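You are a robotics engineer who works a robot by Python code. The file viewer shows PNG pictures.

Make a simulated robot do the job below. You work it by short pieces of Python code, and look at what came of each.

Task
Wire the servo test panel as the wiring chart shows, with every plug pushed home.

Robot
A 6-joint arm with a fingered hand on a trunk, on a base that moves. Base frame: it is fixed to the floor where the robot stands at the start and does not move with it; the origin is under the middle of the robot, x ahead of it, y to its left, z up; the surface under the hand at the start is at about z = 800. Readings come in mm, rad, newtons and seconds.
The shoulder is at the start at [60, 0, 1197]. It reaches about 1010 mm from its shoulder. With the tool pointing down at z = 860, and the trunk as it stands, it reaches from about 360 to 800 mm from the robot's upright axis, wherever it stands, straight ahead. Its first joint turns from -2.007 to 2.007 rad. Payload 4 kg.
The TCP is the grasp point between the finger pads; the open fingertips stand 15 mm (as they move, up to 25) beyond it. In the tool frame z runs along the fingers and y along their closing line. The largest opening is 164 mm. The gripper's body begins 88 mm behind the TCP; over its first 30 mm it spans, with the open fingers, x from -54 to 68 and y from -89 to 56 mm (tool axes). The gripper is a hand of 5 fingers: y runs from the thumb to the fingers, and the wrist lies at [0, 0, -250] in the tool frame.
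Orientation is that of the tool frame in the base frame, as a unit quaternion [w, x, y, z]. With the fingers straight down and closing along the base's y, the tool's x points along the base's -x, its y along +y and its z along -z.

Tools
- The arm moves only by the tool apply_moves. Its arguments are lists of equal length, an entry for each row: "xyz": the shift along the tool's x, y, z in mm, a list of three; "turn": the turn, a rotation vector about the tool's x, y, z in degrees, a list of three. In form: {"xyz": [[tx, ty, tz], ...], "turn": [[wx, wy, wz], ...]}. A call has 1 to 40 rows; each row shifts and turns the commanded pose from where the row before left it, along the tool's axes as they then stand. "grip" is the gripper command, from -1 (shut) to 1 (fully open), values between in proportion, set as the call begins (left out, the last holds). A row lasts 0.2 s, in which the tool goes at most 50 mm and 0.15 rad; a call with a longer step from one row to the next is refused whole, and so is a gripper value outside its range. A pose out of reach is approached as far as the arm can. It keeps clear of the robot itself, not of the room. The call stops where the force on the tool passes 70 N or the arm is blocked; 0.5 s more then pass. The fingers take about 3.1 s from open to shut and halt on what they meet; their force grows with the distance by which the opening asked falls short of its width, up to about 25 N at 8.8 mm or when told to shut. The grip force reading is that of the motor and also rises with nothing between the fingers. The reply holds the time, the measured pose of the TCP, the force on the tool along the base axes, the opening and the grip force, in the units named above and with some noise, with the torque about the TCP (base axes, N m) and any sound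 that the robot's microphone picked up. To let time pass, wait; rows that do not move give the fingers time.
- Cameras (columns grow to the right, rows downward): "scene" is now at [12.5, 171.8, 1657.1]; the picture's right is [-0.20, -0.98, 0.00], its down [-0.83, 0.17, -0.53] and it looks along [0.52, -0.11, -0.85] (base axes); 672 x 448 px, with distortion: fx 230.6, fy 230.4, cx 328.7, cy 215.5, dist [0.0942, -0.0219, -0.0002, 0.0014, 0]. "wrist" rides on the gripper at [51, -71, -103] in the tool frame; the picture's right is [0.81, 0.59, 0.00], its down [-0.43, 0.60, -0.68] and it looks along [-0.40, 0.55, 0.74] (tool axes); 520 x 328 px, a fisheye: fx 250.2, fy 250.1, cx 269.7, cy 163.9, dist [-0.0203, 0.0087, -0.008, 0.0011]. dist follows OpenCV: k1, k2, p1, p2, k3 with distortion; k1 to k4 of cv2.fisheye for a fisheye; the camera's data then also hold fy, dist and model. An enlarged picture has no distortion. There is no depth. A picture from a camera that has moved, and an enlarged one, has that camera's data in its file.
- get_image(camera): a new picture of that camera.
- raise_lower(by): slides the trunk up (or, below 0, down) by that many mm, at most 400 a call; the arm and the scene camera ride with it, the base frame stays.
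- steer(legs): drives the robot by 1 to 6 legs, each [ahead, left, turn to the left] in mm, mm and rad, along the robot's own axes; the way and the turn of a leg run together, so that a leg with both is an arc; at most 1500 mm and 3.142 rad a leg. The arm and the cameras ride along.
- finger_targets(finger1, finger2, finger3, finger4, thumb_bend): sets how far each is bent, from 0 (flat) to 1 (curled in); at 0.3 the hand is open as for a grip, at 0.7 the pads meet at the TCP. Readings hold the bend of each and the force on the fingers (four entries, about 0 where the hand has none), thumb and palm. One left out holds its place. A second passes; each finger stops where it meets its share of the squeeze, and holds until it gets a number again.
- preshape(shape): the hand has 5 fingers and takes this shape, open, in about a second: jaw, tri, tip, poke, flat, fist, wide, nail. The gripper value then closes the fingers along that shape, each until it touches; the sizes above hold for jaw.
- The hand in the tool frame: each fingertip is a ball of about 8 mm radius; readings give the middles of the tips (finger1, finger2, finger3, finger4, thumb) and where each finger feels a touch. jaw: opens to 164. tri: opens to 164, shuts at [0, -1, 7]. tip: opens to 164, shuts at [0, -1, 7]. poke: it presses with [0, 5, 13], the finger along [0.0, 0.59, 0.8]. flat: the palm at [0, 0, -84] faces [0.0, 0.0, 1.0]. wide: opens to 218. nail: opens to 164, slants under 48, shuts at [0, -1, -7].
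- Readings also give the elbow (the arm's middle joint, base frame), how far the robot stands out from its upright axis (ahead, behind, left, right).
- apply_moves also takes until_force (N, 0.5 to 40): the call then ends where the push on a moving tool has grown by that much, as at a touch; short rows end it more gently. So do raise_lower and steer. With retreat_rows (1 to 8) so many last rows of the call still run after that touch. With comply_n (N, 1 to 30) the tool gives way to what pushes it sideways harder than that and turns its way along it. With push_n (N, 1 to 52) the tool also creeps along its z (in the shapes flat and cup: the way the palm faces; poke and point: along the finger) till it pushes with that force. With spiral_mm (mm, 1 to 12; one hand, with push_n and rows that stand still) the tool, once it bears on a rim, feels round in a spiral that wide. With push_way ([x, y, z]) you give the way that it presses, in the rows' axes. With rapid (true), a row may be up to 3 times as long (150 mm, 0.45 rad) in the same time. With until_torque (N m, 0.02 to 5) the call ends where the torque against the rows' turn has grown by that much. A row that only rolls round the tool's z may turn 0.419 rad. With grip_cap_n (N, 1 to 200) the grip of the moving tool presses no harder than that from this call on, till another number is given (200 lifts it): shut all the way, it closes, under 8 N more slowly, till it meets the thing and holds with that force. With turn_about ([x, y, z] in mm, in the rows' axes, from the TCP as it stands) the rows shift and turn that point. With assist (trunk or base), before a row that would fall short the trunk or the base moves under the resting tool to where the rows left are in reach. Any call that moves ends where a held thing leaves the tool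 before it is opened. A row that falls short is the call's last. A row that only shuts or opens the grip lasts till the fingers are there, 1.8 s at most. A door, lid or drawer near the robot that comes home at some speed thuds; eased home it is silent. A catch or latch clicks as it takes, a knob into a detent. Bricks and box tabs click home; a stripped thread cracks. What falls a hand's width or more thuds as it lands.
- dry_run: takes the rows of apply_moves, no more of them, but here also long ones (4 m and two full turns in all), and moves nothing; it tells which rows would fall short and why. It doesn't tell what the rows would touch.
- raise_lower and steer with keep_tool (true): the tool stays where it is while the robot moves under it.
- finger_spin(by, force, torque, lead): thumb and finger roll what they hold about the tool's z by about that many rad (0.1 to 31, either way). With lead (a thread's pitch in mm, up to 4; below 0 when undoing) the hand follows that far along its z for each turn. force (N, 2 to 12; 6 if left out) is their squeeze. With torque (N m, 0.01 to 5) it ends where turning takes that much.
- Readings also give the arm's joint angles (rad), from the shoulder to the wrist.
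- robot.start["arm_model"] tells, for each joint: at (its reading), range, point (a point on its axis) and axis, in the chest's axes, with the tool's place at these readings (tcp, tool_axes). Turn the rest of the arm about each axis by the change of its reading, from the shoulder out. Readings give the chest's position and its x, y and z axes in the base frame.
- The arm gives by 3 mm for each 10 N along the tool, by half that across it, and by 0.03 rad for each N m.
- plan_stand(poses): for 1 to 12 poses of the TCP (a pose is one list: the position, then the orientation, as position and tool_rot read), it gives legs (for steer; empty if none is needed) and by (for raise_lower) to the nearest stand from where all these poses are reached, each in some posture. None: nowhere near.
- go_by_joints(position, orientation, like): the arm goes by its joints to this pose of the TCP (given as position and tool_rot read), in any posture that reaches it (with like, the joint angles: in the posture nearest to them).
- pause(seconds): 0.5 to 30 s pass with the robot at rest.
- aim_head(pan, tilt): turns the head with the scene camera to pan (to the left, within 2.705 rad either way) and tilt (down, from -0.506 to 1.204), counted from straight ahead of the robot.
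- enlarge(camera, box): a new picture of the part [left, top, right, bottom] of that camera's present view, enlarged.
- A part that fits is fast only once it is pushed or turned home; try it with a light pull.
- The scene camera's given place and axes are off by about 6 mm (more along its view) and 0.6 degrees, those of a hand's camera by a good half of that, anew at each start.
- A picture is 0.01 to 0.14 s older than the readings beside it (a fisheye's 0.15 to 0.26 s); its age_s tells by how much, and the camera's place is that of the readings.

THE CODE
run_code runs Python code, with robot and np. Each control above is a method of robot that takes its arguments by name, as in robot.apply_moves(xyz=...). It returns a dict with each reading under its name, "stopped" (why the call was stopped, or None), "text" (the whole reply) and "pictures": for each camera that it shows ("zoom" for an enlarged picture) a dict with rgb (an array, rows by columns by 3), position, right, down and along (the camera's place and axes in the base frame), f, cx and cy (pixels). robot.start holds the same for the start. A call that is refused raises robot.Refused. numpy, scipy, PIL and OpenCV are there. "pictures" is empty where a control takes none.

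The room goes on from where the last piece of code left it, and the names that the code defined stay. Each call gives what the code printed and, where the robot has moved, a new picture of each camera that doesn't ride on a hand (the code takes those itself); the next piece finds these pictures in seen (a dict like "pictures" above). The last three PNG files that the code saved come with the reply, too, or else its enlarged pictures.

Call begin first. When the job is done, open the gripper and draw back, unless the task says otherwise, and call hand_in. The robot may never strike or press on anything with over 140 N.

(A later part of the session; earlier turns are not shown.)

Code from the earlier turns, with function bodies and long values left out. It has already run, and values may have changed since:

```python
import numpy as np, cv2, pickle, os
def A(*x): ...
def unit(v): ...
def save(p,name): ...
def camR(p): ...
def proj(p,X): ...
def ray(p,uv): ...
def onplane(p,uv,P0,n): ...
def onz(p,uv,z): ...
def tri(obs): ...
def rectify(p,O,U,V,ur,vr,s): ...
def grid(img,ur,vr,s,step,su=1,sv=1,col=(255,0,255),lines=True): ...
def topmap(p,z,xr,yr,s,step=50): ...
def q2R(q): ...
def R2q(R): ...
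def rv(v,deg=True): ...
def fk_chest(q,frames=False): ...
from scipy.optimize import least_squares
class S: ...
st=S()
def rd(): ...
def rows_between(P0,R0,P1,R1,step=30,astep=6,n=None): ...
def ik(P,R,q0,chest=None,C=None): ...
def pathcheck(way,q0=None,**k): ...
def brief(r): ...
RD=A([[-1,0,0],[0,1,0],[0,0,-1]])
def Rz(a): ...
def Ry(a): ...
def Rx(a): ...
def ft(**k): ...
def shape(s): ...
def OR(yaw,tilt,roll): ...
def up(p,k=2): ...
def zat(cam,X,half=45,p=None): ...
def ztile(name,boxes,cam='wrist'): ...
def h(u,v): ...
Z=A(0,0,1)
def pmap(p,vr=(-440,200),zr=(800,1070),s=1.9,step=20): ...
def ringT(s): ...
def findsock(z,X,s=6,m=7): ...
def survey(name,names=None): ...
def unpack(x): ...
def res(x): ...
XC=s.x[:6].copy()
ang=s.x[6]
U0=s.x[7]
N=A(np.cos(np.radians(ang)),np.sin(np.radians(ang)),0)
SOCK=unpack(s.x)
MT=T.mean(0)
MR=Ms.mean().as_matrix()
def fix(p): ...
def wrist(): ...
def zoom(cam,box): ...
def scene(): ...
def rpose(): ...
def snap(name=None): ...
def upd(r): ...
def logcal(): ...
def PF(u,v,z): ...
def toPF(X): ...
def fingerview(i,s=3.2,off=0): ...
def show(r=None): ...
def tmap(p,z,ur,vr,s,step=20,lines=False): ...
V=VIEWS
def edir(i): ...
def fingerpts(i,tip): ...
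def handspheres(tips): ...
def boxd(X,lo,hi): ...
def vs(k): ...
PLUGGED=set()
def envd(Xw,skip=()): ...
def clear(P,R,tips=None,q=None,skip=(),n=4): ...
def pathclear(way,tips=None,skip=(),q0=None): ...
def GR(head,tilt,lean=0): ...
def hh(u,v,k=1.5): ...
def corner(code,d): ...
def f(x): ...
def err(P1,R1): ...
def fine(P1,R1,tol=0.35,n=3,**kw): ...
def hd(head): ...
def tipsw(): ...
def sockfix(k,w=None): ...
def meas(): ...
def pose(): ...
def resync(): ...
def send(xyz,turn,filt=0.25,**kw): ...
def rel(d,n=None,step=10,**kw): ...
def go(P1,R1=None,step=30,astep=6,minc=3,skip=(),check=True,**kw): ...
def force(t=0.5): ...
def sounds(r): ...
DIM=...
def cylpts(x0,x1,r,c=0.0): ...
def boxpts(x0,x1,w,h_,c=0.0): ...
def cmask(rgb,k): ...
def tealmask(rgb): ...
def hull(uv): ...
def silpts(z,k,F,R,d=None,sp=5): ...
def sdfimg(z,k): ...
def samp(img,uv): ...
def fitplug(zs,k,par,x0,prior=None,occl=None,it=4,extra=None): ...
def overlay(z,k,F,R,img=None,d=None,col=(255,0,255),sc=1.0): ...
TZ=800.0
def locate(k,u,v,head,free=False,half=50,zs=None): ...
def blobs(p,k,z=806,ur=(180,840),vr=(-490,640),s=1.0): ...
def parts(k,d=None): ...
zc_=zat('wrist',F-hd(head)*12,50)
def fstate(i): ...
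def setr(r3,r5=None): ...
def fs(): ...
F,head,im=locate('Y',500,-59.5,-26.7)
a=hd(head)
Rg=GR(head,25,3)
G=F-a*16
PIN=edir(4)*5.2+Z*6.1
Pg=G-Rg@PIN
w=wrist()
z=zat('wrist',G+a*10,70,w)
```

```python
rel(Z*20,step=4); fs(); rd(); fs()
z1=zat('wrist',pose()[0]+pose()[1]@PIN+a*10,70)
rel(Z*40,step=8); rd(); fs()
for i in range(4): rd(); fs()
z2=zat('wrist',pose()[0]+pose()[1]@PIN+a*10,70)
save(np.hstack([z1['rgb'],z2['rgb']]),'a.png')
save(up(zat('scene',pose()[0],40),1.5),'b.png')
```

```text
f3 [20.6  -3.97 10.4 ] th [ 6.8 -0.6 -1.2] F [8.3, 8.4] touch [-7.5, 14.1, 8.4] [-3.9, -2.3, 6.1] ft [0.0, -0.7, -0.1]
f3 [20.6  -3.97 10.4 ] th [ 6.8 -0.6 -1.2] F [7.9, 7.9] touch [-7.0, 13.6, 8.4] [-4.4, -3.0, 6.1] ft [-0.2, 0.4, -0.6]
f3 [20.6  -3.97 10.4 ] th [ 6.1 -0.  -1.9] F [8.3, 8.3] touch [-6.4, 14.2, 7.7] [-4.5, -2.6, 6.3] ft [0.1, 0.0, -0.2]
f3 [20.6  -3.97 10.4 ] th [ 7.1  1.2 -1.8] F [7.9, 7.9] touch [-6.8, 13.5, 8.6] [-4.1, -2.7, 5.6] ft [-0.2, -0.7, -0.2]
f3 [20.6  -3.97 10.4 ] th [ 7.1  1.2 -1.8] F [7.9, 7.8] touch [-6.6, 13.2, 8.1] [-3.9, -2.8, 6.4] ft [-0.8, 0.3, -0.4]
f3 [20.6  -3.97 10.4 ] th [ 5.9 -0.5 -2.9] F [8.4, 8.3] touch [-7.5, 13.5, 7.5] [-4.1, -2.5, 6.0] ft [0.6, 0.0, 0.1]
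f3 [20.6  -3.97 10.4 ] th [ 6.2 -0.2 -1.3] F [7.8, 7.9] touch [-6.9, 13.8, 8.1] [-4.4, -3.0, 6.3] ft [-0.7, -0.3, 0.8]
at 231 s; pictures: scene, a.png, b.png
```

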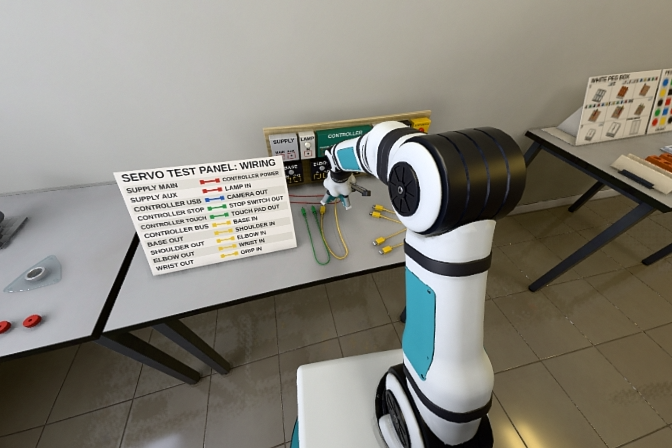

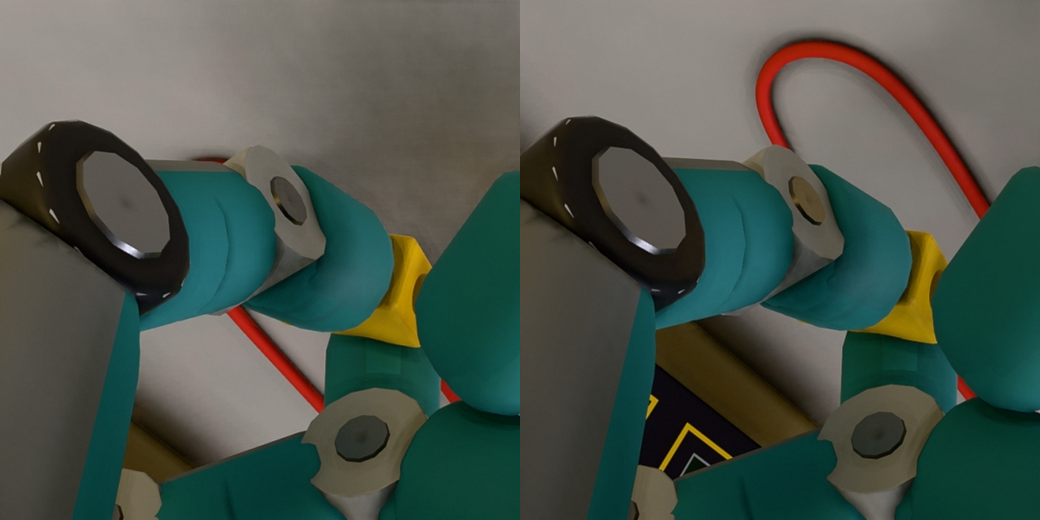

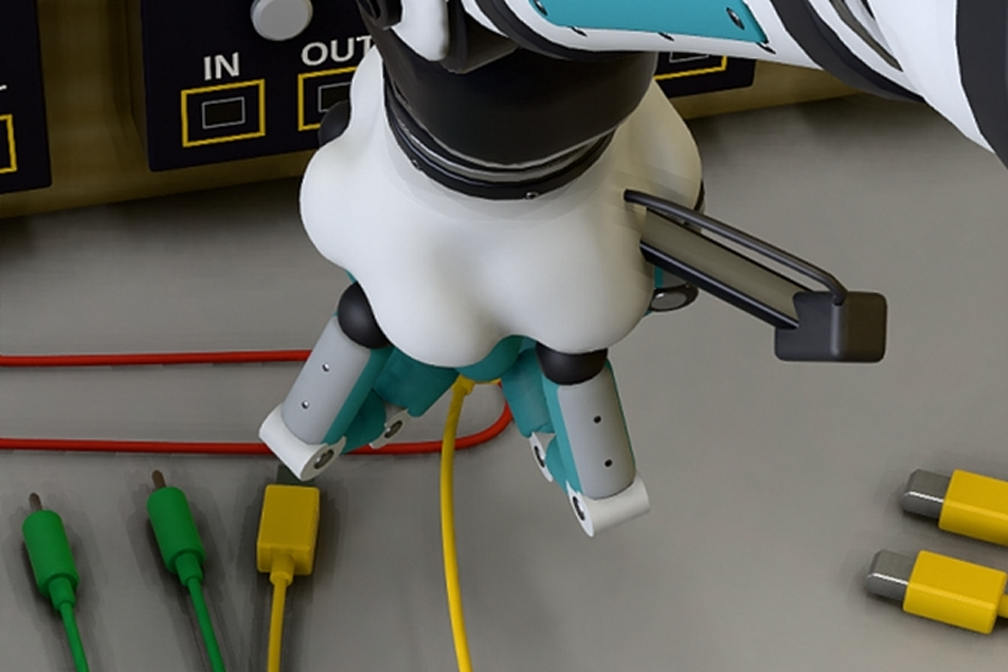

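```python
rel(-Z*50,step=8); rd(); fs(); ims=[]
for r3,r5 in [(13.5,13.5),(14.5,14.5),(15.2,15.2),(15.2,16),(15.2,17)]:
    setr(r3,r5); print(r3,r5,end=' '); fs(); rd(); print('     ',end=''); fs()
    ims.append(cv2.resize(zat('wrist',pose()[0]+pose()[1]@PIN+a*10,60)['rgb'],(400,400)))
save(np.vstack([np.hstack(ims[:3]),np.hstack(ims[3:]+[ims[0]*0])]),'a.png')
```

```text
f3 [20.6  -3.97 10.4 ] th [ 6.8  0.1 -2.9] F [8.0, 8.0] touch [-7.2, 13.4, 8.7] [-3.4, -3.4, 5.2] ft [1.2, -0.1, -1.4]
13.5 13.5 f3 [10.52  5.46  5.3 ] th [13.  -0.   4.7] F [0.0, 0.0] touch None None ft [0.5, -0.2, 0.1]
     f3 [10.52  5.46  5.3 ] th [13.  -0.   4.7] F [0.2, 0.0] touch None None ft [-0.2, -0.1, 0.1]
14.5 14.5 f3 [16.28  0.29  6.5 ] th [15.9 -0.7  4.7] F [0.0, 0.0] touch None None ft [-0.4, 0.6, -0.4]
     f3 [16.28  0.29  6.5 ] th [15.9 -0.7  4.7] F [0.0, 0.0] touch None None ft [-0.4, 0.0, 0.2]
15.2 15.2 f3 [16.28  0.29  6.5 ] th [15.9 -0.7  4.7] F [0.1, 0.0] touch None None ft [0.2, 0.5, -0.6]
     f3 [16.28  0.29  6.5 ] th [15.9 -0.7  4.7] F [0.1, 0.0] touch None None ft [0.0, -0.5, -0.8]
15.2 16 f3 [16.28  0.29  6.5 ] th [18.   0.5  5.1] F [0.0, 0.0] touch None None ft [0.7, -0.1, -0.7]
     f3 [16.28  0.29  6.5 ] th [18.   0.5  5.1] F [0.0, 0.0] touch None None ft [0.4, 0.5, 0.3]
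15.2 17 f3 [16.28  0.29  6.5 ] th [18.   0.5  5.1] F [0.1, 0.0] touch None None ft [0.3, 0.0, 0.7]
     f3 [16.28  0.29  6.5 ] th [18.   0.5  5.1] F [0.1, 0.0] touch None None ft [-0.3, -0.2, -0.1]
at 241 s; pictures: scene, a.png
```

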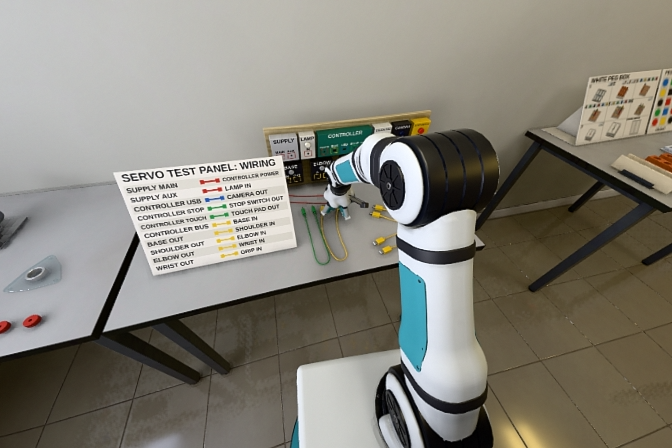

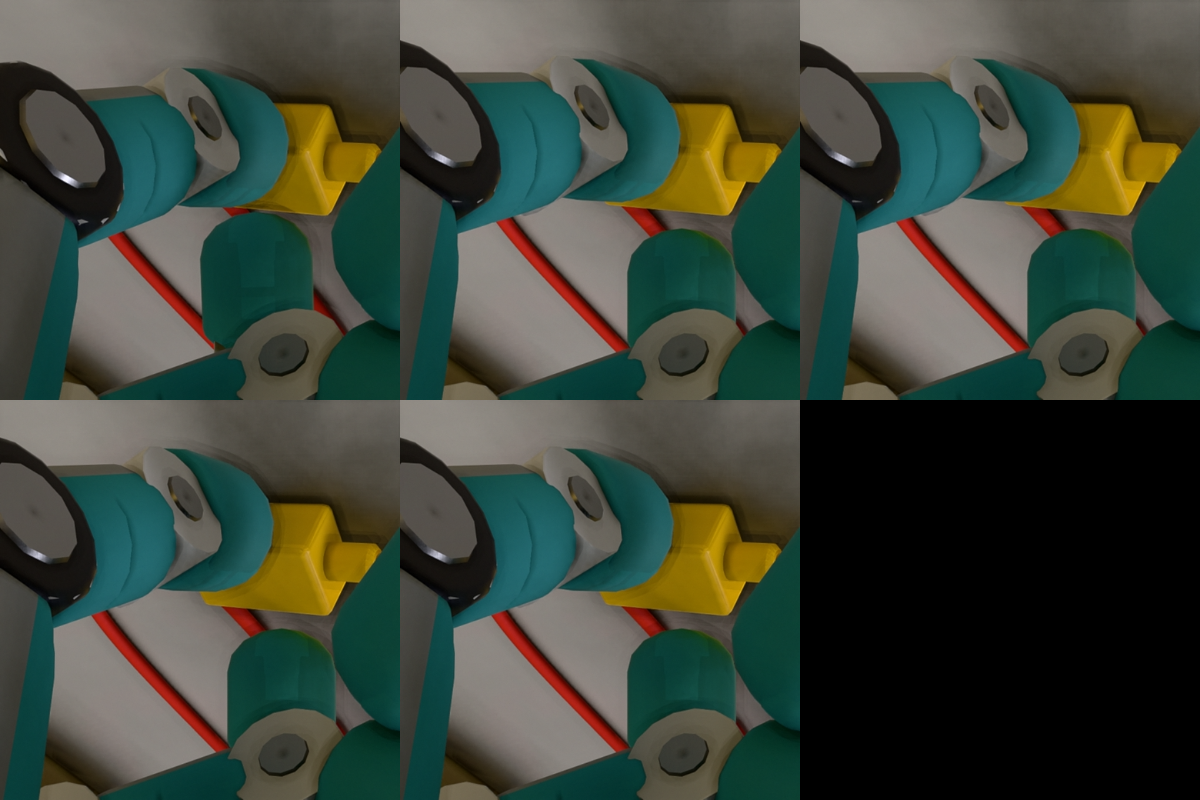

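```python
lib11=r'''
def campose(p):
    # place the picture by the filtered tool pose rather than by one noisy reading
    P,R=pose(); Rc=(R@MR).T; pos=P+R@MT
    p['position']=pos+Rc.T@XC[:3]; p['right'],p['down'],p['along']=rv(XC[3:6]).T@Rc
    return p
def wv(): return campose(wrist())
def wz(X,half=50,w=None):
    return campose(zat('wrist',X,half,w or wv()))
def setf(**k):
    o={}
    for n,r in k.items():
        i=int(n[1]); 
        if i==5: o['thumb_bend']=0.6+(26-r)/203
        else: o[f'finger{i}']=0.6+(28.7-r)/205
    return ft(**o)
def fs(I=(3,5),pre=''):
    t=st.r.get('touch') or [None]*5
    print(pre,*[f"f{i}{fstate(i)} F={st.r['finger forces'][i-1]} t={t[i-1]}" for i in I],'ft',st.r['ft_force'])
def loc(k,u,v,head,free=False,half=50):
    z=wz(PF(u,v,TZ+DIM[k]['H']/2)-hd(head)*12,half); return locate(k,u,v,head,free,zs=[z])
'''
open('lib11.py','w').write(lib11); exec(lib11)
setr(25); rel(Z*55-a*10); rd()
b=blobs(wv(),'Y'); b0=min(b,key=lambda t:np.hypot(t[0]-495,t[1]+62)); print(b0)
F,head,im=loc('Y',b0[0],b0[1],-28)
a=hd(head); Rg=GR(head,25,3); G=F-a*19; G[2]=811.5
Pg=G-Rg@PIN; go(Pg+Z*20,Rg); go(Pg,Rg,check=False,step=5); rd(); fs()
setf(f3=20,f5=17); fs(); 
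for rr in [17,15.5,14.5]:
    setf(f3=rr); fs(pre=rr); rd(); fs()
z1=wz(G+a*10,60)
rel(Z*15,step=3); rd(); fs(); z2=wz(G+a*10+Z*15,60)
save(np.hstack([z1['rgb'],z2['rgb']]),'a.png')
```

```text
(498.1, -58.4, -20.9, 833)
locate Y [497.73 -60.46 -28.09] fit 1.00 109
 f3[26.31  1.16  6.2 ] F=0.0 t=None f5[25.9  0.2  4.4] F=0.0 t=None ft [0.6, -0.8, -0.5]
 f3[19.81 -0.3   4.8 ] F=0.2 t=None f5[17.5  0.2  5.3] F=0.1 t=None ft [-0.2, -0.1, 0.3]
17 f3[19.01 -0.21  5.5 ] F=0.1 t=None f5[17.5  0.2  5.3] F=0.1 t=None ft [-0.1, -0.4, -0.3]
 f3[19.01 -0.21  5.5 ] F=0.1 t=None f5[17.5  0.2  5.3] F=0.0 t=None ft [0.7, 0.5, 0.1]
15.5 f3[17.44  0.18  6.  ] F=0.2 t=None f5[17.5  0.2  5.3] F=0.1 t=None ft [-0.5, -0.3, 0.0]
 f3[17.44  0.18  6.  ] F=0.0 t=None f5[17.5  0.2  5.3] F=0.1 t=None ft [0.0, 0.0, 0.1]
14.5 f3[17.44  0.18  6.  ] F=0.0 t=None f5[17.5  0.2  5.3] F=0.0 t=None ft [0.7, -0.3, 0.2]
 f3[17.44  0.18  6.  ] F=0.1 t=None f5[17.5  0.2  5.3] F=0.1 t=None ft [-0.3, -0.7, 0.1]
 f3[15.98 -0.98  6.5 ] F=0.1 t=None f5[17.5  0.2  5.3] F=0.0 t=None ft [0.7, 0.6, 0.4]
at 253 s; pictures: scene, a.png
```

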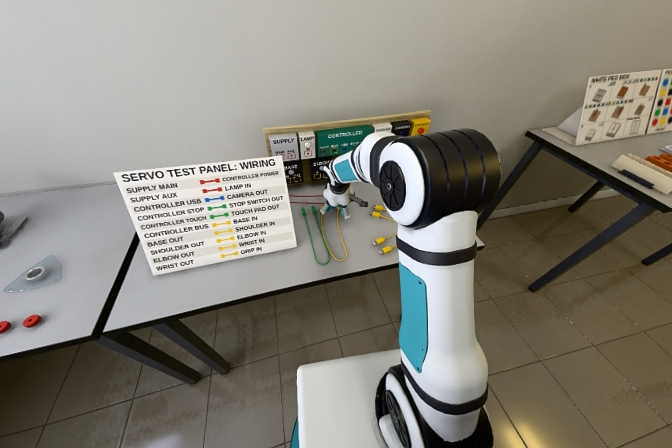

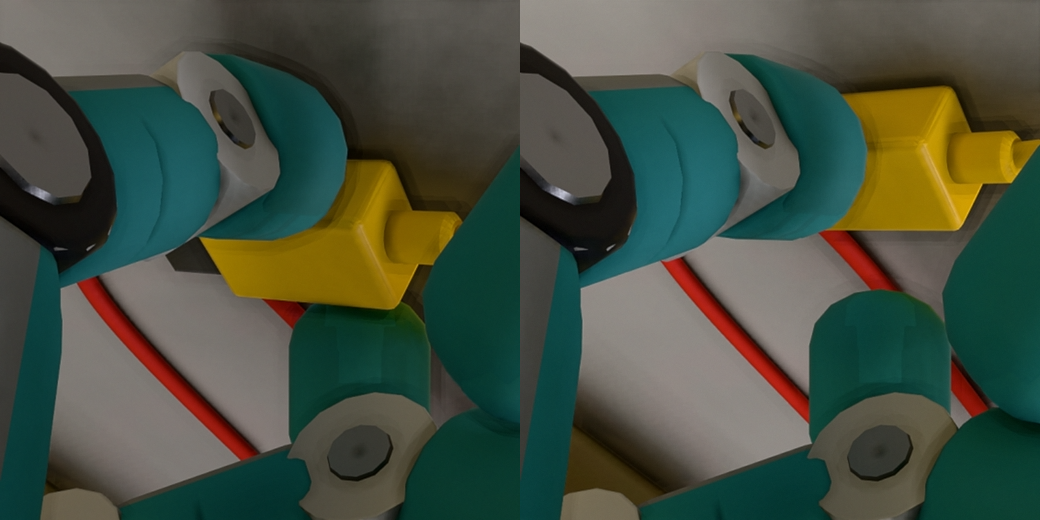

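```python
setf(f3=22); go(Pg,Rg,check=False,step=4); rd()
for rr in [15,13.5,12,10.5,9,7.5]:
    setf(f3=rr); fs(pre=rr); rd(); fs()
    if st.r['finger forces'][2]>2.5: break
z1=wz(G+a*10,60)
rel(Z*15,step=3); rd(); fs(); rd(); fs(); z2=wz(G+a*10+Z*15,60)
save(np.hstack([z1['rgb'],z2['rgb']]),'a.png')
```

```text
15 f3[15.74 -1.3   5.4 ] F=0.1 t=None f5[17.5  0.2  5.3] F=0.0 t=None ft [0.1, 0.5, -0.6]
 f3[15.74 -1.3   5.4 ] F=0.2 t=None f5[17.5  0.2  5.3] F=0.1 t=None ft [-0.8, -0.4, 0.3]
13.5 f3[15.43 -0.71  6.8 ] F=1.9 t=[-8.1, 7.2, 4.7] f5[16.4  0.3  0.3] F=1.8 t=[-2.7, -11.8, 4.5] ft [0.0, 0.6, -0.9]
 f3[17.57  0.71  7.2 ] F=1.8 t=[-7.5, 8.4, 4.4] f5[12.2 -0.  -1.6] F=1.8 t=[-3.7, -8.3, 3.1] ft [0.4, 0.1, 0.1]
12 f3[13.91 -0.59  9.6 ] F=6.2 t=[-7.3, 7.3, 7.6] f5[14.9  0.3 -0.1] F=6.2 t=[-1.7, -9.2, 4.5] ft [-0.2, -0.9, 1.2]
 f3[13.91 -0.59  9.6 ] F=6.6 t=[-6.8, 7.1, 7.3] f5[13.5  0.2  0.5] F=7.3 t=[-1.3, -8.1, 3.0] ft [0.7, -0.3, 2.4]
 f3[10.51 -0.34  5.8 ] F=0.0 t=None f5[14.7 -0.1  3. ] F=0.0 t=None ft [-0.3, 0.5, 0.5]
 f3[11.79  0.58  6.5 ] F=0.0 t=None f5[18.5  0.1  5.7] F=0.0 t=None ft [-0.5, 0.9, 0.6]
at 263 s; pictures: scene, a.png
```

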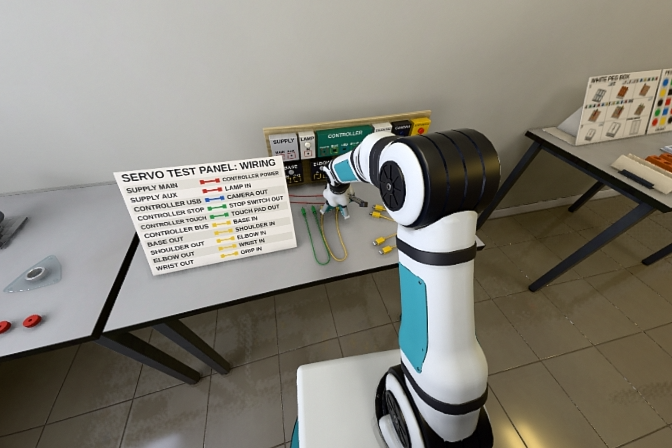

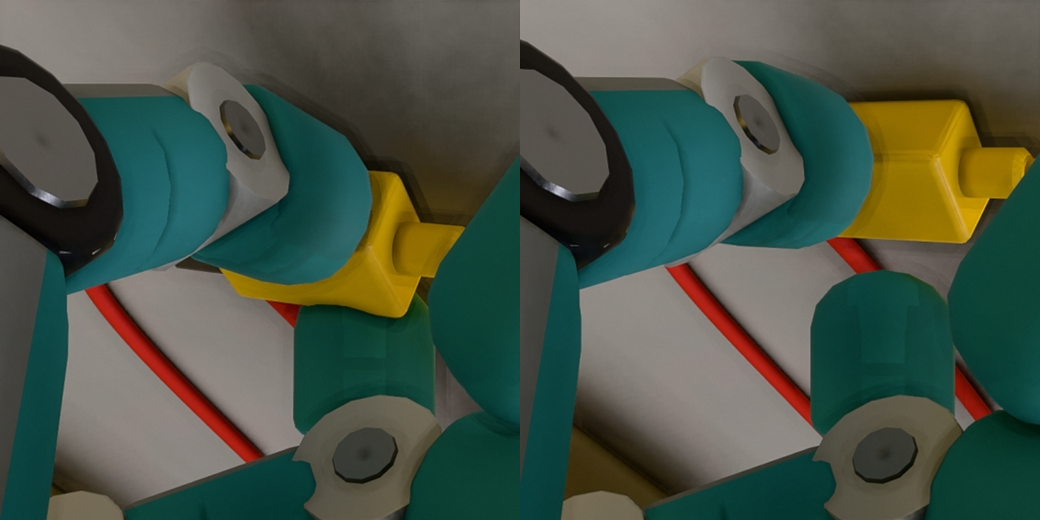

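```python
setr(25); go(PF(440,-150,1000),GR(0,15)); 
shape('nail')
def grip(g,n=2,**kw): return upd(robot.apply_moves(xyz=[[0,0,0]]*n,turn=[[0,0,0]]*n,grip=g,**kw))
for g in [-0.3,-0.45,-0.55,-0.65,-0.75,-0.85,-1.0]:
    grip(g); rd(); print(g,st.r['width'],st.r['bend'],fstate(2),fstate(3),fstate(5))
grip(-0.7); rd(); print(st.r['bend'],fstate(2),fstate(3),fstate(5))
b3,b5=st.r['bend'][2],st.r['bend'][4]
ft(finger3=b3+0.02,thumb_bend=b5+0.02); rd(); print(st.r['shape'],st.r['bend'],fstate(2),fstate(3),fstate(5))
ft(finger3=b3+0.04,thumb_bend=b5+0.04); rd(); print(st.r['shape'],st.r['bend'],fstate(2),fstate(3),fstate(5))
```

```text
-0.3 57.5 [0.0, 0.58, 0.58, 0.0, 0.49] [36.58 -0.5  -1.5 ] [35.78  0.08 -1.7 ] [37.  -0.3 -1.9]
-0.45 47.0 [0.0, 0.64, 0.64, 0.0, 0.53] [30.2  -0.06 -8.  ] [29.78 -0.01 -7.4 ] [30.9 -0.4 -7.3]
-0.55 36.8 [0.0, 0.66, 0.66, 0.0, 0.55] [26.34 -0.52 -7.9 ] [26.29  0.8  -7.2 ] [27.1 -0.2 -7.5]
-0.65 28.1 [0.09, 0.69, 0.69, 0.0, 0.57] [21.97  0.39 -6.6 ] [22.63 -0.5  -8.  ] [22.3 -0.1 -6.8]
-0.75 19.6 [0.0, 0.71, 0.71, 0.0, 0.59] [17.44 -0.18 -6.9 ] [17.27  0.8  -7.5 ] [18.4  0.3 -6.9]
-0.85 12.2 [0.0, 0.73, 0.73, 0.05, 0.61] [13.41 -2.12 -8.6 ] [13.26 -0.12 -7.1 ] [14.  -0.  -6.3]
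-1.0 0.0 [0.17, 0.75, 0.75, 0.17, 0.88] [ 7.1  -2.63 -6.4 ] [ 5.97  2.09 -6.8 ] [ 5.   0.3 -7.1]
[0.0, 0.7, 0.7, 0.0, 0.58] [21.1  -0.12 -7.1 ] [20.38 -1.21 -6.2 ] [20.5 -0.3 -7.7]
fingers [0.0, 0.7, 0.76, 0.0, 0.61] [21.1  -0.12 -7.1 ] [-0.65 -0.39 -2.1 ] [20.7  0.1  0.3]
fingers [0.0, 0.7, 0.74, 0.0, 0.63] [21.1  -0.12 -7.1 ] [-0.54  0.27  1.5 ] [16.9 -0.   0.3]
at 286 s; pictures: scene
```

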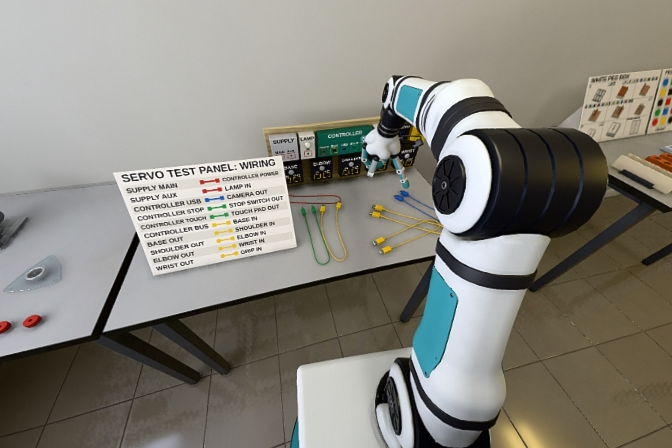

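```python
shape('tip'); shape('poke'); rd(); show()
setf(f1=45,f4=45); setf(f1=45,f4=45); show()
ft(thumb_bend=1.0); ft(thumb_bend=1.0); show()
for rr in [30,24,18,14,10,8,24]:
    setf(f1=rr,f4=rr); fs((1,4,5),rr)
save(up(wrist()),'w.png')
def GA(head,tilt,lean=0): return Rz(ang+head)@Rx(lean)@Ry(-tilt)@RD@Rz(-90)
def GB(head,tilt,lean=0): return Rz(ang+head)@Rx(lean)@Ry(-tilt)@RD@Rz(90)
PIN1=A(0,-5.2,7)
for Rg in (GA(-28,25),GB(-28,45)):
    Pg=G-Rg@PIN1; print(pathclear([pose(),(Pg+Z*100,Rg),(Pg+Z*3,Rg)]))
```

```text
bend [0.76, 0.76, 0.75, 0.75, 0.84] tips [[25.1, -7.9, -31.4], [16.0, 21.3, -31.6], [-17.0, 22.0, -32.2], [-26.1, -8.6, -31.1], [-0.1, 0.2, 6.4]] ff [0.0, 0.0, 0.1, 0.0, 0.0, 0.0] w 0.2 None
bend [0.6, 0.76, 0.75, 0.61, 0.84] tips [[31.4, -9.7, -2.4], [16.0, 21.3, -31.6], [-17.0, 22.0, -32.2], [-30.3, -10.7, -3.1], [-0.1, 0.2, 6.4]] ff [0.0, 0.1, 0.0, 0.1, 0.0, 0.0] w 19.0 None
bend [0.52, 0.76, 0.75, 0.52, 1.0] tips [[41.7, -13.7, 6.7], [16.0, 21.3, -31.6], [-17.0, 22.0, -32.2], [-42.1, -14.1, 7.1], [-0.4, 28.0, -40.0]] ff [0.0, 0.1, 0.1, 0.0, 0.0, 0.0] w 60.3 None
30 f1[31.31  0.08  7.1 ] F=0.0 t=None f4[31.56  0.05  7.3 ] F=0.0 t=None f5[-28.   -0.4 -40. ] F=0.1 t=None ft [-0.2, 0.7, 0.5]
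24 f1[23.88  0.61  7.1 ] F=0.0 t=None f4[25.36 -0.25  7.  ] F=0.0 t=None f5[-28.   -0.4 -40. ] F=0.0 t=None ft [-0.7, 0.7, -0.1]
18 f1[18.65 -0.46  7.1 ] F=0.0 t=None f4[19.39 -0.52  7.  ] F=0.1 t=None f5[-28.   -0.4 -40. ] F=0.1 t=None ft [0.4, -0.6, -0.4]
14 f1[15.09  0.8   7.2 ] F=0.1 t=None f4[12.72 -0.35  7.5 ] F=0.0 t=None f5[-28.   -0.4 -40. ] F=0.0 t=None ft [-0.4, 0.4, 0.4]
10 f1[10.69  0.11  6.6 ] F=0.0 t=None f4[10.41 -0.65  7.5 ] F=0.1 t=None f5[-27.6   0.1 -41. ] F=0.1 t=None ft [0.9, -0.1, 0.7]
8 f1[8.45 0.22 7.3 ] F=0.0 t=None f4[ 7.98 -1.01  7.  ] F=0.1 t=None f5[-27.6   0.1 -41. ] F=0.0 t=None ft [0.8, -0.4, 0.1]
24 f1[22.74  0.24  6.1 ] F=0.0 t=None f4[23.   -1.06  7.3 ] F=0.0 t=None f5[-28.8  -0.3 -39.4] F=0.0 t=None ft [0.8, -0.4, -0.4]
{'q': array([-0.14,  0.44,  0.  ,  1.82, -0.42,  0.54, -2.29]), 'margin': 0.37, 'err': 0.0, 'dq': 0.05, 'clear': (6.1, 'table', 'f4l2')}
{'q': array([-0.2 ,  0.4 ,  0.  ,  2.03, -1.52,  0.4 ,  1.96]), 'margin': 0.37, 'err': 0.0, 'dq': 0.26, 'clear': (5.2, 'table', 'f4l2')}
at 300 s; pictures: scene, w.png
```

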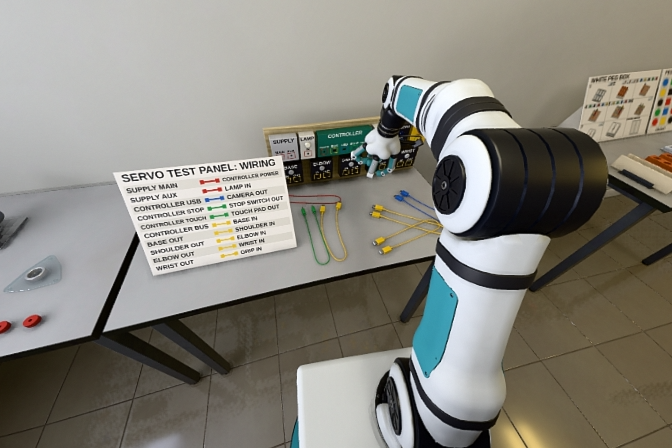

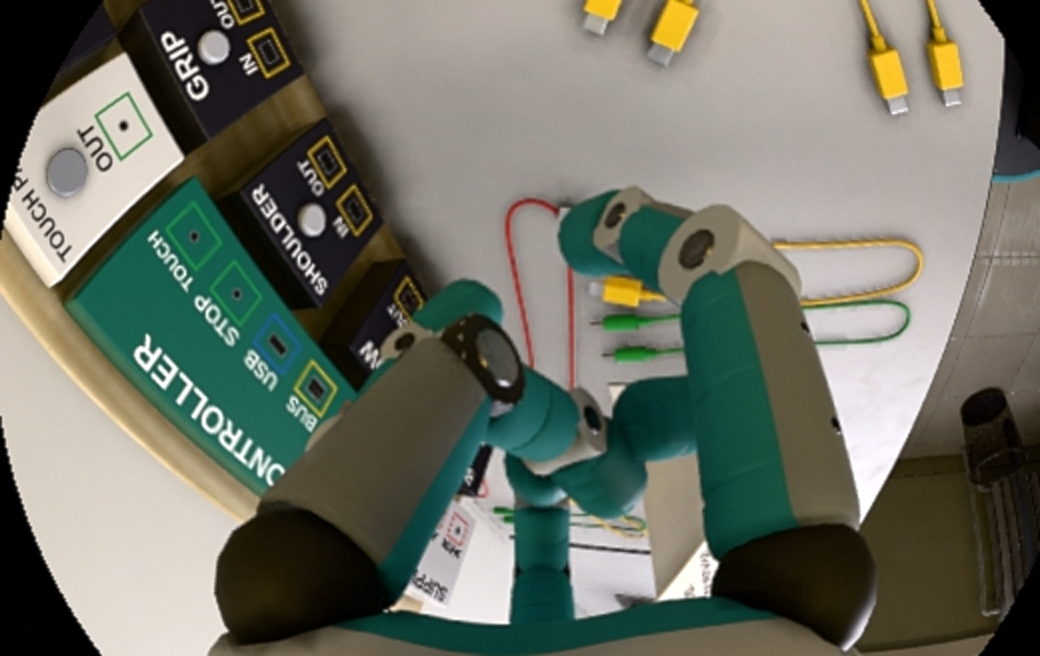

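```python
Rg=GA(-28,25); go(G-Rg@PIN1+Z*60-a*25,Rg); rd()
b=blobs(wv(),'Y'); b0=min(b,key=lambda t:np.hypot(t[0]-495,t[1]+62)); print(b0)
F,head,im=loc('Y',497,-60,-28)
a=hd(head); Rg=GA(head,25); G=F-a*18; G[2]=810.5
Pg=G-Rg@PIN1; go(Pg+Z*20,Rg); go(Pg+Z*4,Rg,check=False,step=5)
r=rel(-Z*9,step=0.8,until_force=2); fs((1,4)); print([toPF(t) for t in tipsw()][0::3],force())
z0=wz(G+a*10,60)
rel(Z*0.5); print(force())
for rr in [19,17,15.5,14,12.5]:
    setf(f1=rr,f4=rr); fs((1,4),rr)
    if min(st.r['finger forces'][0],st.r['finger forces'][3])>3: break
z1=wz(G+a*10,60)
rel(Z*15,step=3); rd(); fs((1,4)); rd(); fs((1,4)); z2=wz(G+a*10+Z*15,60)
save(np.vstack([np.hstack([im,z0['rgb']]),np.hstack([z1['rgb'],z2['rgb']])]),'a.png')
```

```text
(498.5, -57.9, -27.5, 554)
locate Y [498.22 -58.51 -27.54] fit 1.00 104
STOPPED: stopped in row 11: the force on the tool changed by as much as was asked; the commanded pose now lies on the row's line, as far along as the tool got
 f1[24.25 -0.53  6.9 ] F=1.2 t=[22.9, -2.1, 16.6] f4[23.94  0.21  6.7 ] F=1.1 t=[-23.2, -3.2, 15.9] ft [1.0, -0.5, 2.3]
[array([473.73, -71.41, 810.08]), array([494.39, -30.76, 810.14])] [ 0.31 -0.07  0.91]
[0.27 0.18 1.08]
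19 f1[22.33  0.84  5.9 ] F=0.8 t=[20.9, 0.3, 15.1] f4[22.05 -0.43  6.1 ] F=1.7 t=[-20.2, -0.8, 15.3] ft [-0.7, 0.5, 2.6]
17 f1[20.98 -2.75  7.4 ] F=1.0 t=[18.8, -3.3, 15.5] f4[23.35  6.19  7.8 ] F=0.0 t=None ft [0.0, 0.2, 1.1]
15.5 f1[22.31 -2.64  6.9 ] F=0.1 t=None f4[12.73  1.33  4.7 ] F=1.1 t=[-11.3, -0.3, 13.4] ft [0.0, 0.4, 1.3]
14 f1[20.57 -2.78  9.5 ] F=1.9 t=[18.1, -4.6, 15.8] f4[ 9.71 -4.73  3.9 ] F=2.2 t=[-8.8, 5.6, 10.8] ft [0.3, 0.0, 3.2]
12.5 f1[19.05 -6.85  8.6 ] F=0.9 t=[16.7, -7.7, 18.8] f4[11.57 -4.18  1.8 ] F=0.1 t=None ft [-0.3, -0.4, 1.3]
 f1[21.01  1.04  9.  ] F=0.0 t=None f4[14.36 -0.46  5.9 ] F=0.0 t=None ft [-0.7, -0.5, -0.3]
 f1[21.01  1.04  9.  ] F=0.0 t=None f4[14.36 -0.46  5.9 ] F=0.1 t=None ft [0.5, -0.5, 0.5]
at 318 s; pictures: scene, a.png
```

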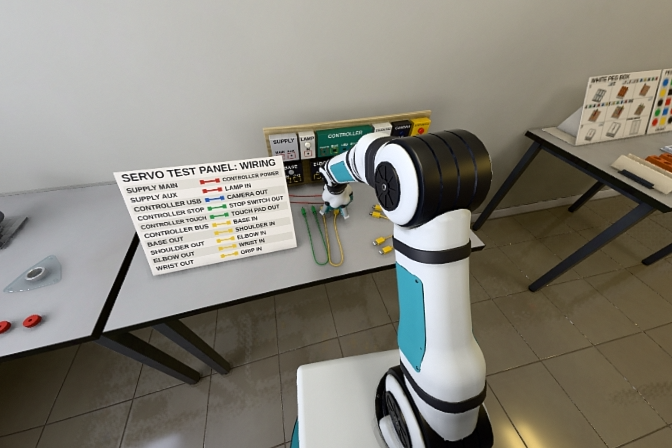

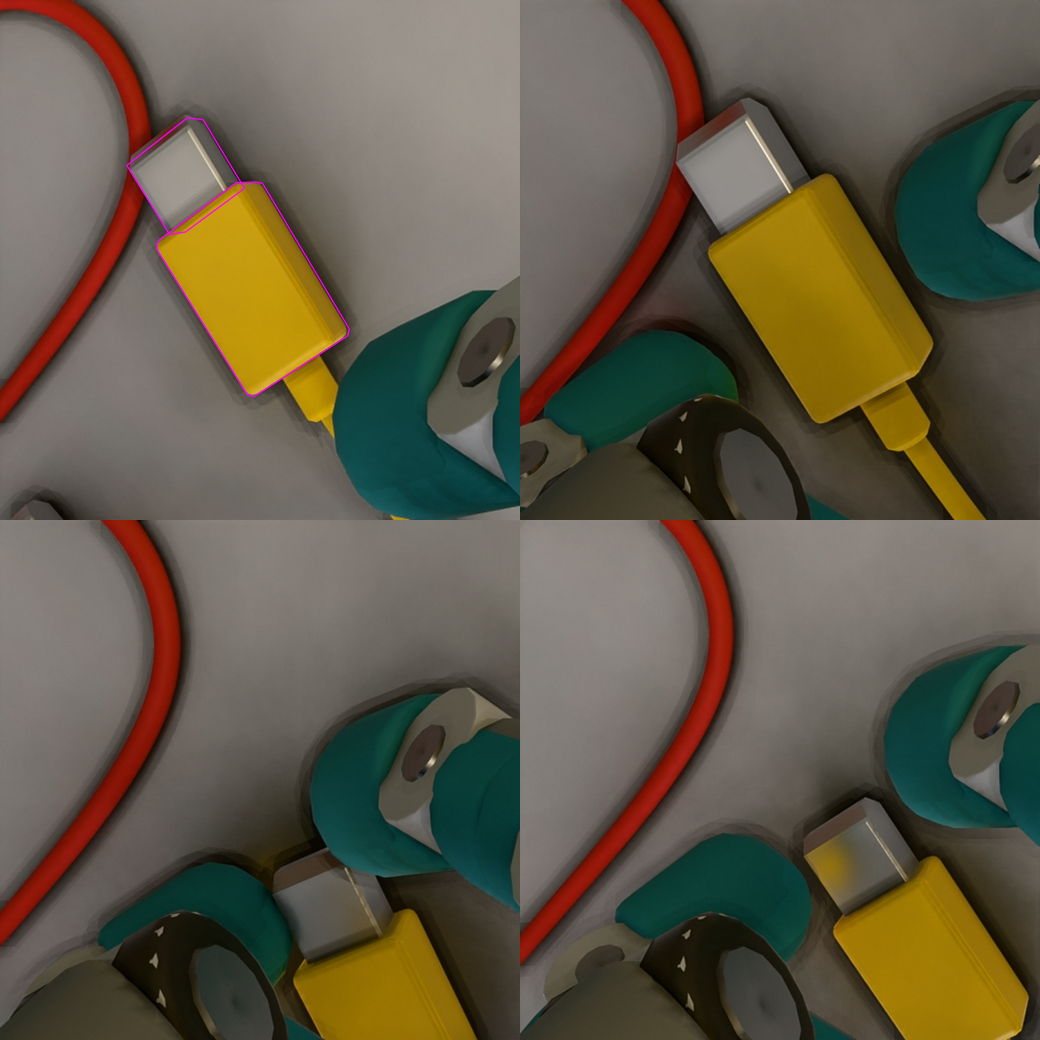

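```python
def setp(r,n=1):
    for i in range(n): setf(f1=r,f4=r)
setp(30); setp(20); fs((1,4))
rel(Z*40-a*45); rd()
b=blobs(wv(),'Y'); print(b)
F,head,im=loc('Y',472,-46,-25)
a=hd(head); Rg=GA(head,25); G=F-a*18; G[2]=810.5
Pg=G-Rg@PIN1; go(Pg+Z*20,Rg); go(Pg+Z*4,Rg,check=False,step=5)
r=rel(-Z*9,step=0.8,until_force=1.5); fs((1,4)); print([toPF(t) for t in tipsw()][0::3],force())
rel(Z*2.0); print(force()); fs((1,4))
z0=wz(G+a*10,60)
for rr in [17,15.5,14.5,13.5]:
    setp(rr); fs((1,4),rr)
    if min(st.r['finger forces'][0],st.r['finger forces'][3])>3: break
z1=wz(G+a*10,60)
rel(Z*15,step=3); rd(); fs((1,4)); rd(); fs((1,4)); z2=wz(G+a*10+Z*15,60)
save(cv2.resize(np.vstack([np.hstack([im,z0['rgb']]),np.hstack([z1['rgb'],z2['rgb']])]),(800,800)),'a.png')
```

```text
f1[20.34  0.51  6.7 ] F=0.1 t=None f4[20.14  0.5   6.9 ] F=0.0 t=None ft [-0.1, 0.3, 0.0]
[(692.5, 92.9, 62.4, 646), (662.1, -42.9, -90.7, 152), (490.5, 26.8, 69.5, 315), (451.4, -27.0, 141.1, 497), (278.7, -131.9, 104.7, 783), (211.1, 48.9, -35.1, 834)]
locate Y [473.19 -42.   -25.18] fit 0.89 108
STOPPED: stopped in row 10: the force on the tool changed by as much as was asked; the commanded pose now lies on the row's line, as far along as the tool got
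 f1[20.34  0.51  6.7 ] F=0.0 t=None f4[20.72 -0.63  5.8 ] F=0.3 t=None ft [0.4, -0.4, 0.0]
[array([448.77, -52.13, 809.33]), array([465.16, -16.29, 809.98])] [-0.14 -0.29 -0.3 ]
[-0.09  0.42 -0.01]
 f1[20.34  0.51  6.7 ] F=0.2 t=None f4[20.08 -0.32  6.1 ] F=0.1 t=None ft [-0.3, -0.9, -0.7]
17 f1[18.44 -0.11  6.5 ] F=0.0 t=None f4[17.08 -0.5   5.7 ] F=0.0 t=None ft [-0.3, 0.1, -0.7]
15.5 f1[15.91  0.54  7.  ] F=1.0 t=[8.1, -4.6, 6.8] f4[17.14 -0.31  6.8 ] F=1.0 t=[-9.0, -5.6, 6.7] ft [0.2, -0.9, 0.8]
14.5 f1[17.46  0.31  8.  ] F=1.1 t=[10.0, -5.4, 8.3] f4[14.61 -0.02  6.5 ] F=1.0 t=[-6.8, -5.3, 5.8] ft [0.0, -0.7, 0.3]
13.5 f1[14.34  1.5   5.3 ] F=5.4 t=[7.8, -3.5, 6.4] f4[15.09 -0.49  7.8 ] F=5.2 t=[-9.4, -3.2, 6.7] ft [-1.3, -0.2, 1.1]
 f1[14.34  1.5   5.3 ] F=5.2 t=[8.3, -3.8, 6.9] f4[15.09 -0.49  7.8 ] F=5.2 t=[-8.7, -5.2, 7.0] ft [0.1, 0.1, 0.0]
 f1[14.34  1.5   5.3 ] F=5.2 t=[9.0, -3.1, 6.3] f4[15.09 -0.49  7.8 ] F=5.2 t=[-9.4, -3.4, 6.6] ft [0.3, -0.5, -0.1]
at 335 s; pictures: scene, a.png
```

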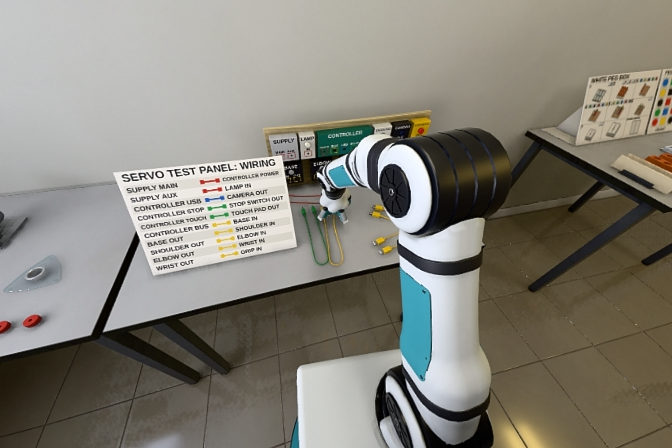

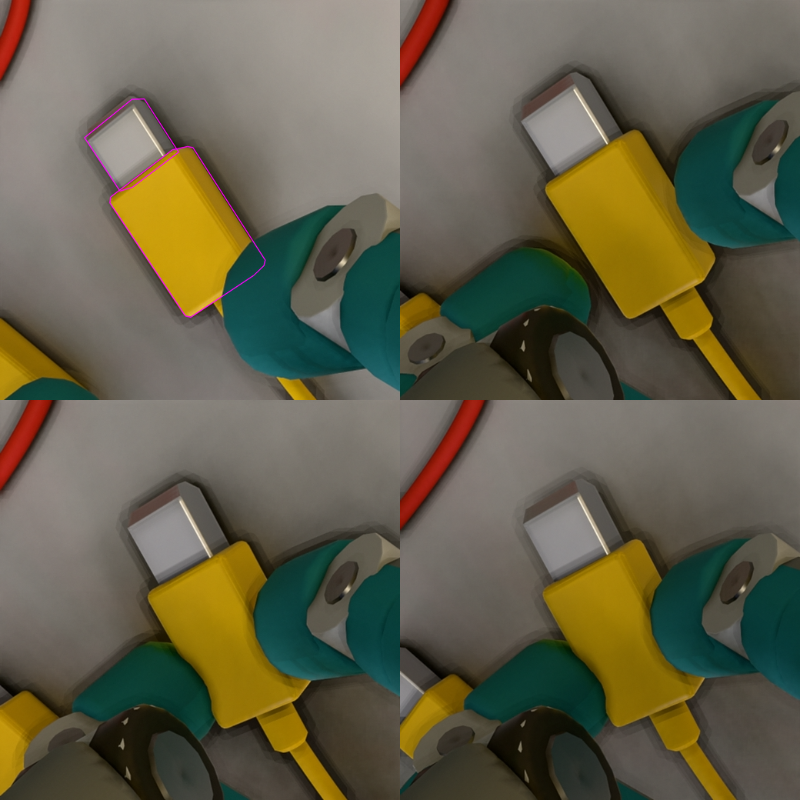

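```python
lib12=r'''
def occl(z):
    if 'occ' not in z: z['occ']=cv2.dilate(tealmask(z['rgb']).astype(np.uint8),np.ones((23,23),np.uint8))>0
    return z['occ']
def inhand(k,Fh,Rh,half=55,z=None,wpos=0.05):
    # Fh,Rh: guess of the plug's front-face centre and axes in the tool frame
    P,R=pose()
    if z is None: z=wz(P+R@(Fh-Rh[:,0]*8),half)
    par=lambda x:(P+R@(Fh+Rh@x[:3]),R@Rh@rv(x[3:6]),None)
    pr=lambda x:np.r_[x[:3]*wpos,x[3:6]*0.01]
    best=None
    for x0 in [np.zeros(6),A(3,0,0,0,0,0),A(-3,0,0,0,0,0),A(0,2,0,0,0,5),A(0,-2,0,0,0,-5)]:
        o=fitplug([z],k,par,x0,pr,occl,it=5)
        if best is None or o[1]>best[1]: best=o
        if o[1]>0.9: break
    x=best[0]; F,Rp,_=par(x); print('inhand d',x,'fit %.2f'%best[1],best[2])
    return R.T@(F-P),R.T@Rp,z,overlay(z,k,F,Rp,sc=1.5)
'''
open('lib12.py','w').write(lib12); exec(lib12)
Rh0=Rg.T@Rz(ang+head); Fh0=PIN1+Rh0@A(18,0,-5)
Fh,Rh,z,im=inhand('Y',Fh0,Rh0); save(im,'a.png')
tp=st.r['fingertips']
for k in ['BI','BO','EI','SI','GI','WI','WO','MAIN','AUX','LAMP','BUS','CAM','SS']:
  o=[]
  for nm,Gf,sg,ths in [('A',GA,1,(25,30,35)),('B',GB,1,(45,50,55))]:
    for th in ths:
      R=Gf(0,th); P=SOCK[k]-N*20+Z*4-R@PIN1; c=clear(P,R,tp,None)[0]; o.append(f'{nm}{th}:{c[0]}{c[1]}/{c[2]}')
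  print(k,*o)
for nm,Gf,ths in [('A',GA,(25,30,35)),('B',GB,(45,50,55,60))]:
    for th in ths:
      R=Gf(0,th); C,rad,nm_=handspheres(tp); X=PF(400,-200,811)+(C-PIN1)@R.T; d=X[:,2]-rad-800; d[[i for i,n in enumerate(nm_) if n in('f1l2','f4l2')]]=99; print(nm,th,d.min(),nm_[d.argmin()])
```

```text
inhand d [-0.59 -0.64 -0.16 -3.02 -1.12 -5.59] fit 1.00 55
BI A25:-18.5chart/wrist A30:-32.0chart/wrist A35:-29.7chart/wrist B45:-25.4chart/neck B50:-26.7chart/neck B55:-26.7chart/neck
BO A25:-19.5lamp/cam A30:-8.4lamp/cam A35:-0.7chart/wrist B45:-3.8knob/f2l1 B50:-2.0knob/f2l1 B55:1.2knob/f2l1
EI A25:-11.1upper/cam A30:0.6upper/cam A35:7.5knob/f5l0 B45:-3.8knob/f3l1 B50:-2.0knob/f3l1 B55:1.2knob/f3l1
SI A25:-11.1upper/cam A30:0.6upper/cam A35:7.5knob/f5l0 B45:-3.8knob/f3l1 B50:-2.0knob/f3l1 B55:1.2knob/f3l1
GI A25:-11.1upper/cam A30:0.6upper/cam A35:7.5knob/f5l0 B45:-3.8knob/f3l1 B50:-2.0knob/f3l1 B55:1.2knob/f3l1
WI A25:-19.5stop/cam A30:-17.4stop/cam A35:-5.8stop/cam B45:-3.8knob/f3l1 B50:-2.0knob/f3l1 B55:1.2knob/f3l1
WO A25:-3.9upper/cam A30:4.2knob/f5l0 A35:7.5knob/f5l0 B45:-3.8knob/f2l1 B50:-2.0knob/f2l1 B55:1.2knob/f2l1
MAIN A25:3.8upper/f5l0 A30:8.1upper/f5l0 A35:10.2chart/neck B45:-5.0chart/neck B50:-17.8chart/neck B55:-30.4chart/neck
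AUX A25:3.8upper/f5l0 A30:8.1upper/f5l0 A35:11.9upper/f4l2 B45:-1.8upper/f2l1 B50:2.6upper/f2l1 B55:1.6chart/neck
LAMP A25:-2.9lamp/f5l0 A30:0.7lamp/f5l0 A35:4.5lamp/f5l0 B45:-1.8upper/f2l1 B50:2.6upper/f2l1 B55:7.0upper/f2l1
BUS A25:3.8upper/f5l0 A30:8.1upper/f5l0 A35:11.9upper/f4l2 B45:-1.8upper/f2l1 B50:2.6upper/f2l1 B55:7.0upper/f2l1
CAM A25:-4.7cam/f5l0 A30:-3.0cam/f5l0 A35:0.1cam/f5l0 B45:-1.8upper/f2l1 B50:2.6upper/f2l1 B55:7.0upper/f2l1
SS A25:-4.7stop/f5l0 A30:-4.3stop/f5l0 A35:-2.8stop/f5l0 B45:-1.8upper/f2l1 B50:2.6upper/f2l1 B55:6.4stop/f2l2
A 25 6.95493041959287 f2l1
A 30 2.5002526333967126 f2l1
A 35 -1.9582323774004635 f2l1
B 45 5.73859340956119 f4l1
B 50 4.817638484042959 f4l1
B 55 3.3898517557597643 f5l0
B 60 -8.216522376584976 cam
at 335 s; pictures: a.png
```

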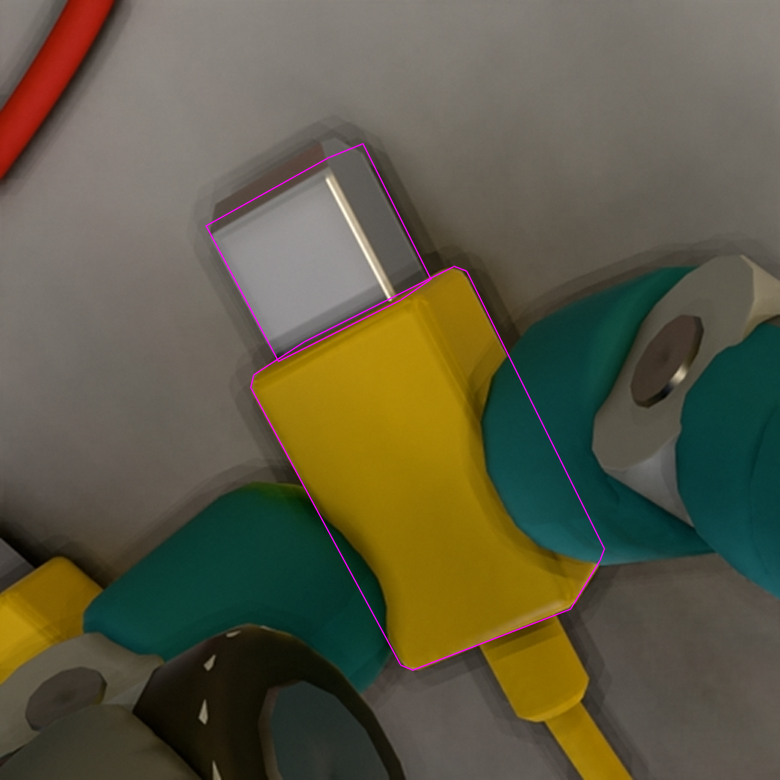

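```python
lib13=r'''
def holdpose(F,Rp,Fh,Rh):
    R=Rp@Rh.T; return A(F)-R@Fh,R
def sockobs(names=None,minc=0.7,m=7):
    w=wv(); out=[]
    for k,X in SOCK.items():
        if (names and k not in names) or k in PLUGGED: continue
        u,v=proj(w,X)
        if not(40<u<480 and 14<v<314): continue
        d=unit(X-w['position'])
        if d@N<0.3 or d@w['along']<0.3: continue
        hw=min(max(1.25*250*27/np.linalg.norm(X-w['position']),32),70)
        u0=min(max(u-hw,0),520-2*hw); v0=min(max(v-hw,0),328-2*hw)
        z=campose(zoom('wrist',[u0,v0,u0+2*hw,v0+2*hw])); Y,c=findsock(z,X,m=m)
        if c>minc: out.append((k,unit(Y-z['position']),c,z))
    return w,out
def reloc(apply=True,m=12,names=None,minc=0.7,wu=0.02):
    w,ob=sockobs(names,minc,m); p=w['position']
    if not ob: print('no sockets seen'); return None
    def f(x): return np.r_[np.ravel([np.cross(SOCK[k]+PF(*x)-p,d) for k,d,c,z in ob]),x*wu]
    s=least_squares(f,np.zeros(3),loss='soft_l1',f_scale=0.5); r=f(s.x)[:-3]
    print('reloc',s.x,'rms %.2f'%r.std(),[(k,round(c,2)) for k,d,c,z in ob])
    if apply: shiftworld(PF(*s.x))
    return s.x
def shiftworld(d):
    global U0,TZ
    for k in SOCK: SOCK[k]=SOCK[k]+d
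    U0+=d@N
def drive(x,y,h=None):
    X,Y,H=st.r['robot x, y, heading']; d=A(x-X,y-Y); c,s_=np.cos(H),np.sin(H)
    r=upd(robot.steer(legs=[[float(c*d[0]+s_*d[1]),float(-s_*d[0]+c*d[1]),0.0]]))
    if h is not None and not r['stopped']: r=upd(robot.steer(legs=[[0,0,float(np.radians(h)-r['robot x, y, heading'][2])]]))
    print('drive',r['stopped'],r['robot x, y, heading']); rd(); resync(); return r
def trunk(z,**k):
    r=upd(robot.raise_lower(by=float(z-st.r['chest position'][2]),**k)); rd(); resync(); print('trunk',r['stopped'],r['chest position']); return r
def look(X):
    X0,Y0,H=st.r['robot x, y, heading']; c=scene()['position']; d=A(X)-c
    return upd(robot.aim_head(pan=float(np.arctan2(d[1],d[0])-H),tilt=float(min(1.2,np.arctan2(-d[2],np.hypot(d[0],d[1]))))))
def blank(): save(np.zeros((4,4,3),np.uint8),'a.png')
'''
open('lib13.py','w').write(lib13); exec(lib13)
P1,R1=holdpose(PF(485,-70,806.5),Rz(ang-15),Fh,Rh)
go(P1+Z*15,R1); go(P1+Z*0.5,R1,check=False,step=3,until_force=1.5); fs((1,4))
setp(22); fs((1,4)); rel(Z*120,step=25)
go(PF(400,-60,1120),GA(-30,25))
drive(-110,-340); trunk(1030); look(PF(520,-80,860))
print(brief(st.r))
go(PF(470,-120,960),GA(-10,40)); rd(); reloc(); save(up(wrist()),'w.png')
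```

```text
Traceback (most recent call last):
  File "code50", line 44, in <module>
    go(P1+Z*15,R1); go(P1+Z*0.5,R1,check=False,step=3,until_force=1.5); fs((1,4))
    ~~^^^^^^^^^^^^
Exception: path bad {'q': array([-0.01,  0.37,  0.  ,  1.89,  0.05,  0.46, -3.1 ]), 'margin': -0.09, 'err': 0.0, 'dq': 0.27, 'clear': (16.8, 'table', 'f4l2')}
at 335 s; pictures: none, as the robot has not moved
```

```python
P1,R1=holdpose(PF(480,-70,806.5),Rz(ang-28),Fh,Rh)
go(P1+Z*15,R1); go(P1+Z*0.5,R1,check=False,step=3,until_force=1.5); fs((1,4))
setp(22); fs((1,4)); rel(Z*120,step=25)
go(PF(400,-60,1120),GA(-30,25))
drive(-110,-340); trunk(1030); look(PF(520,-80,860))
print(brief(st.r))
```

```text
f1[12.85  1.23  5.7 ] F=5.2 t=[8.2, -3.3, 6.9] f4[15.09 -0.49  7.8 ] F=5.2 t=[-9.3, -4.8, 7.3] ft [-0.2, 0.2, -0.1]
 f1[23.72 -0.18  6.9 ] F=0.0 t=None f4[22.67  0.52  5.9 ] F=0.1 t=None ft [0.3, 0.6, 0.6]
drive None [-109.1, -339.5, 0.007]
trunk None [-105.4, -339.0, 1027.0]
stopped=None position=[497.9, -323.5, 1180.9] ft_force=[0.8, 0.8, -0.6] joint angles=[-0.115, 0.016, 0.0, 1.58, -0.234, 1.173, -2.562]
at 347 s; pictures: scene
```

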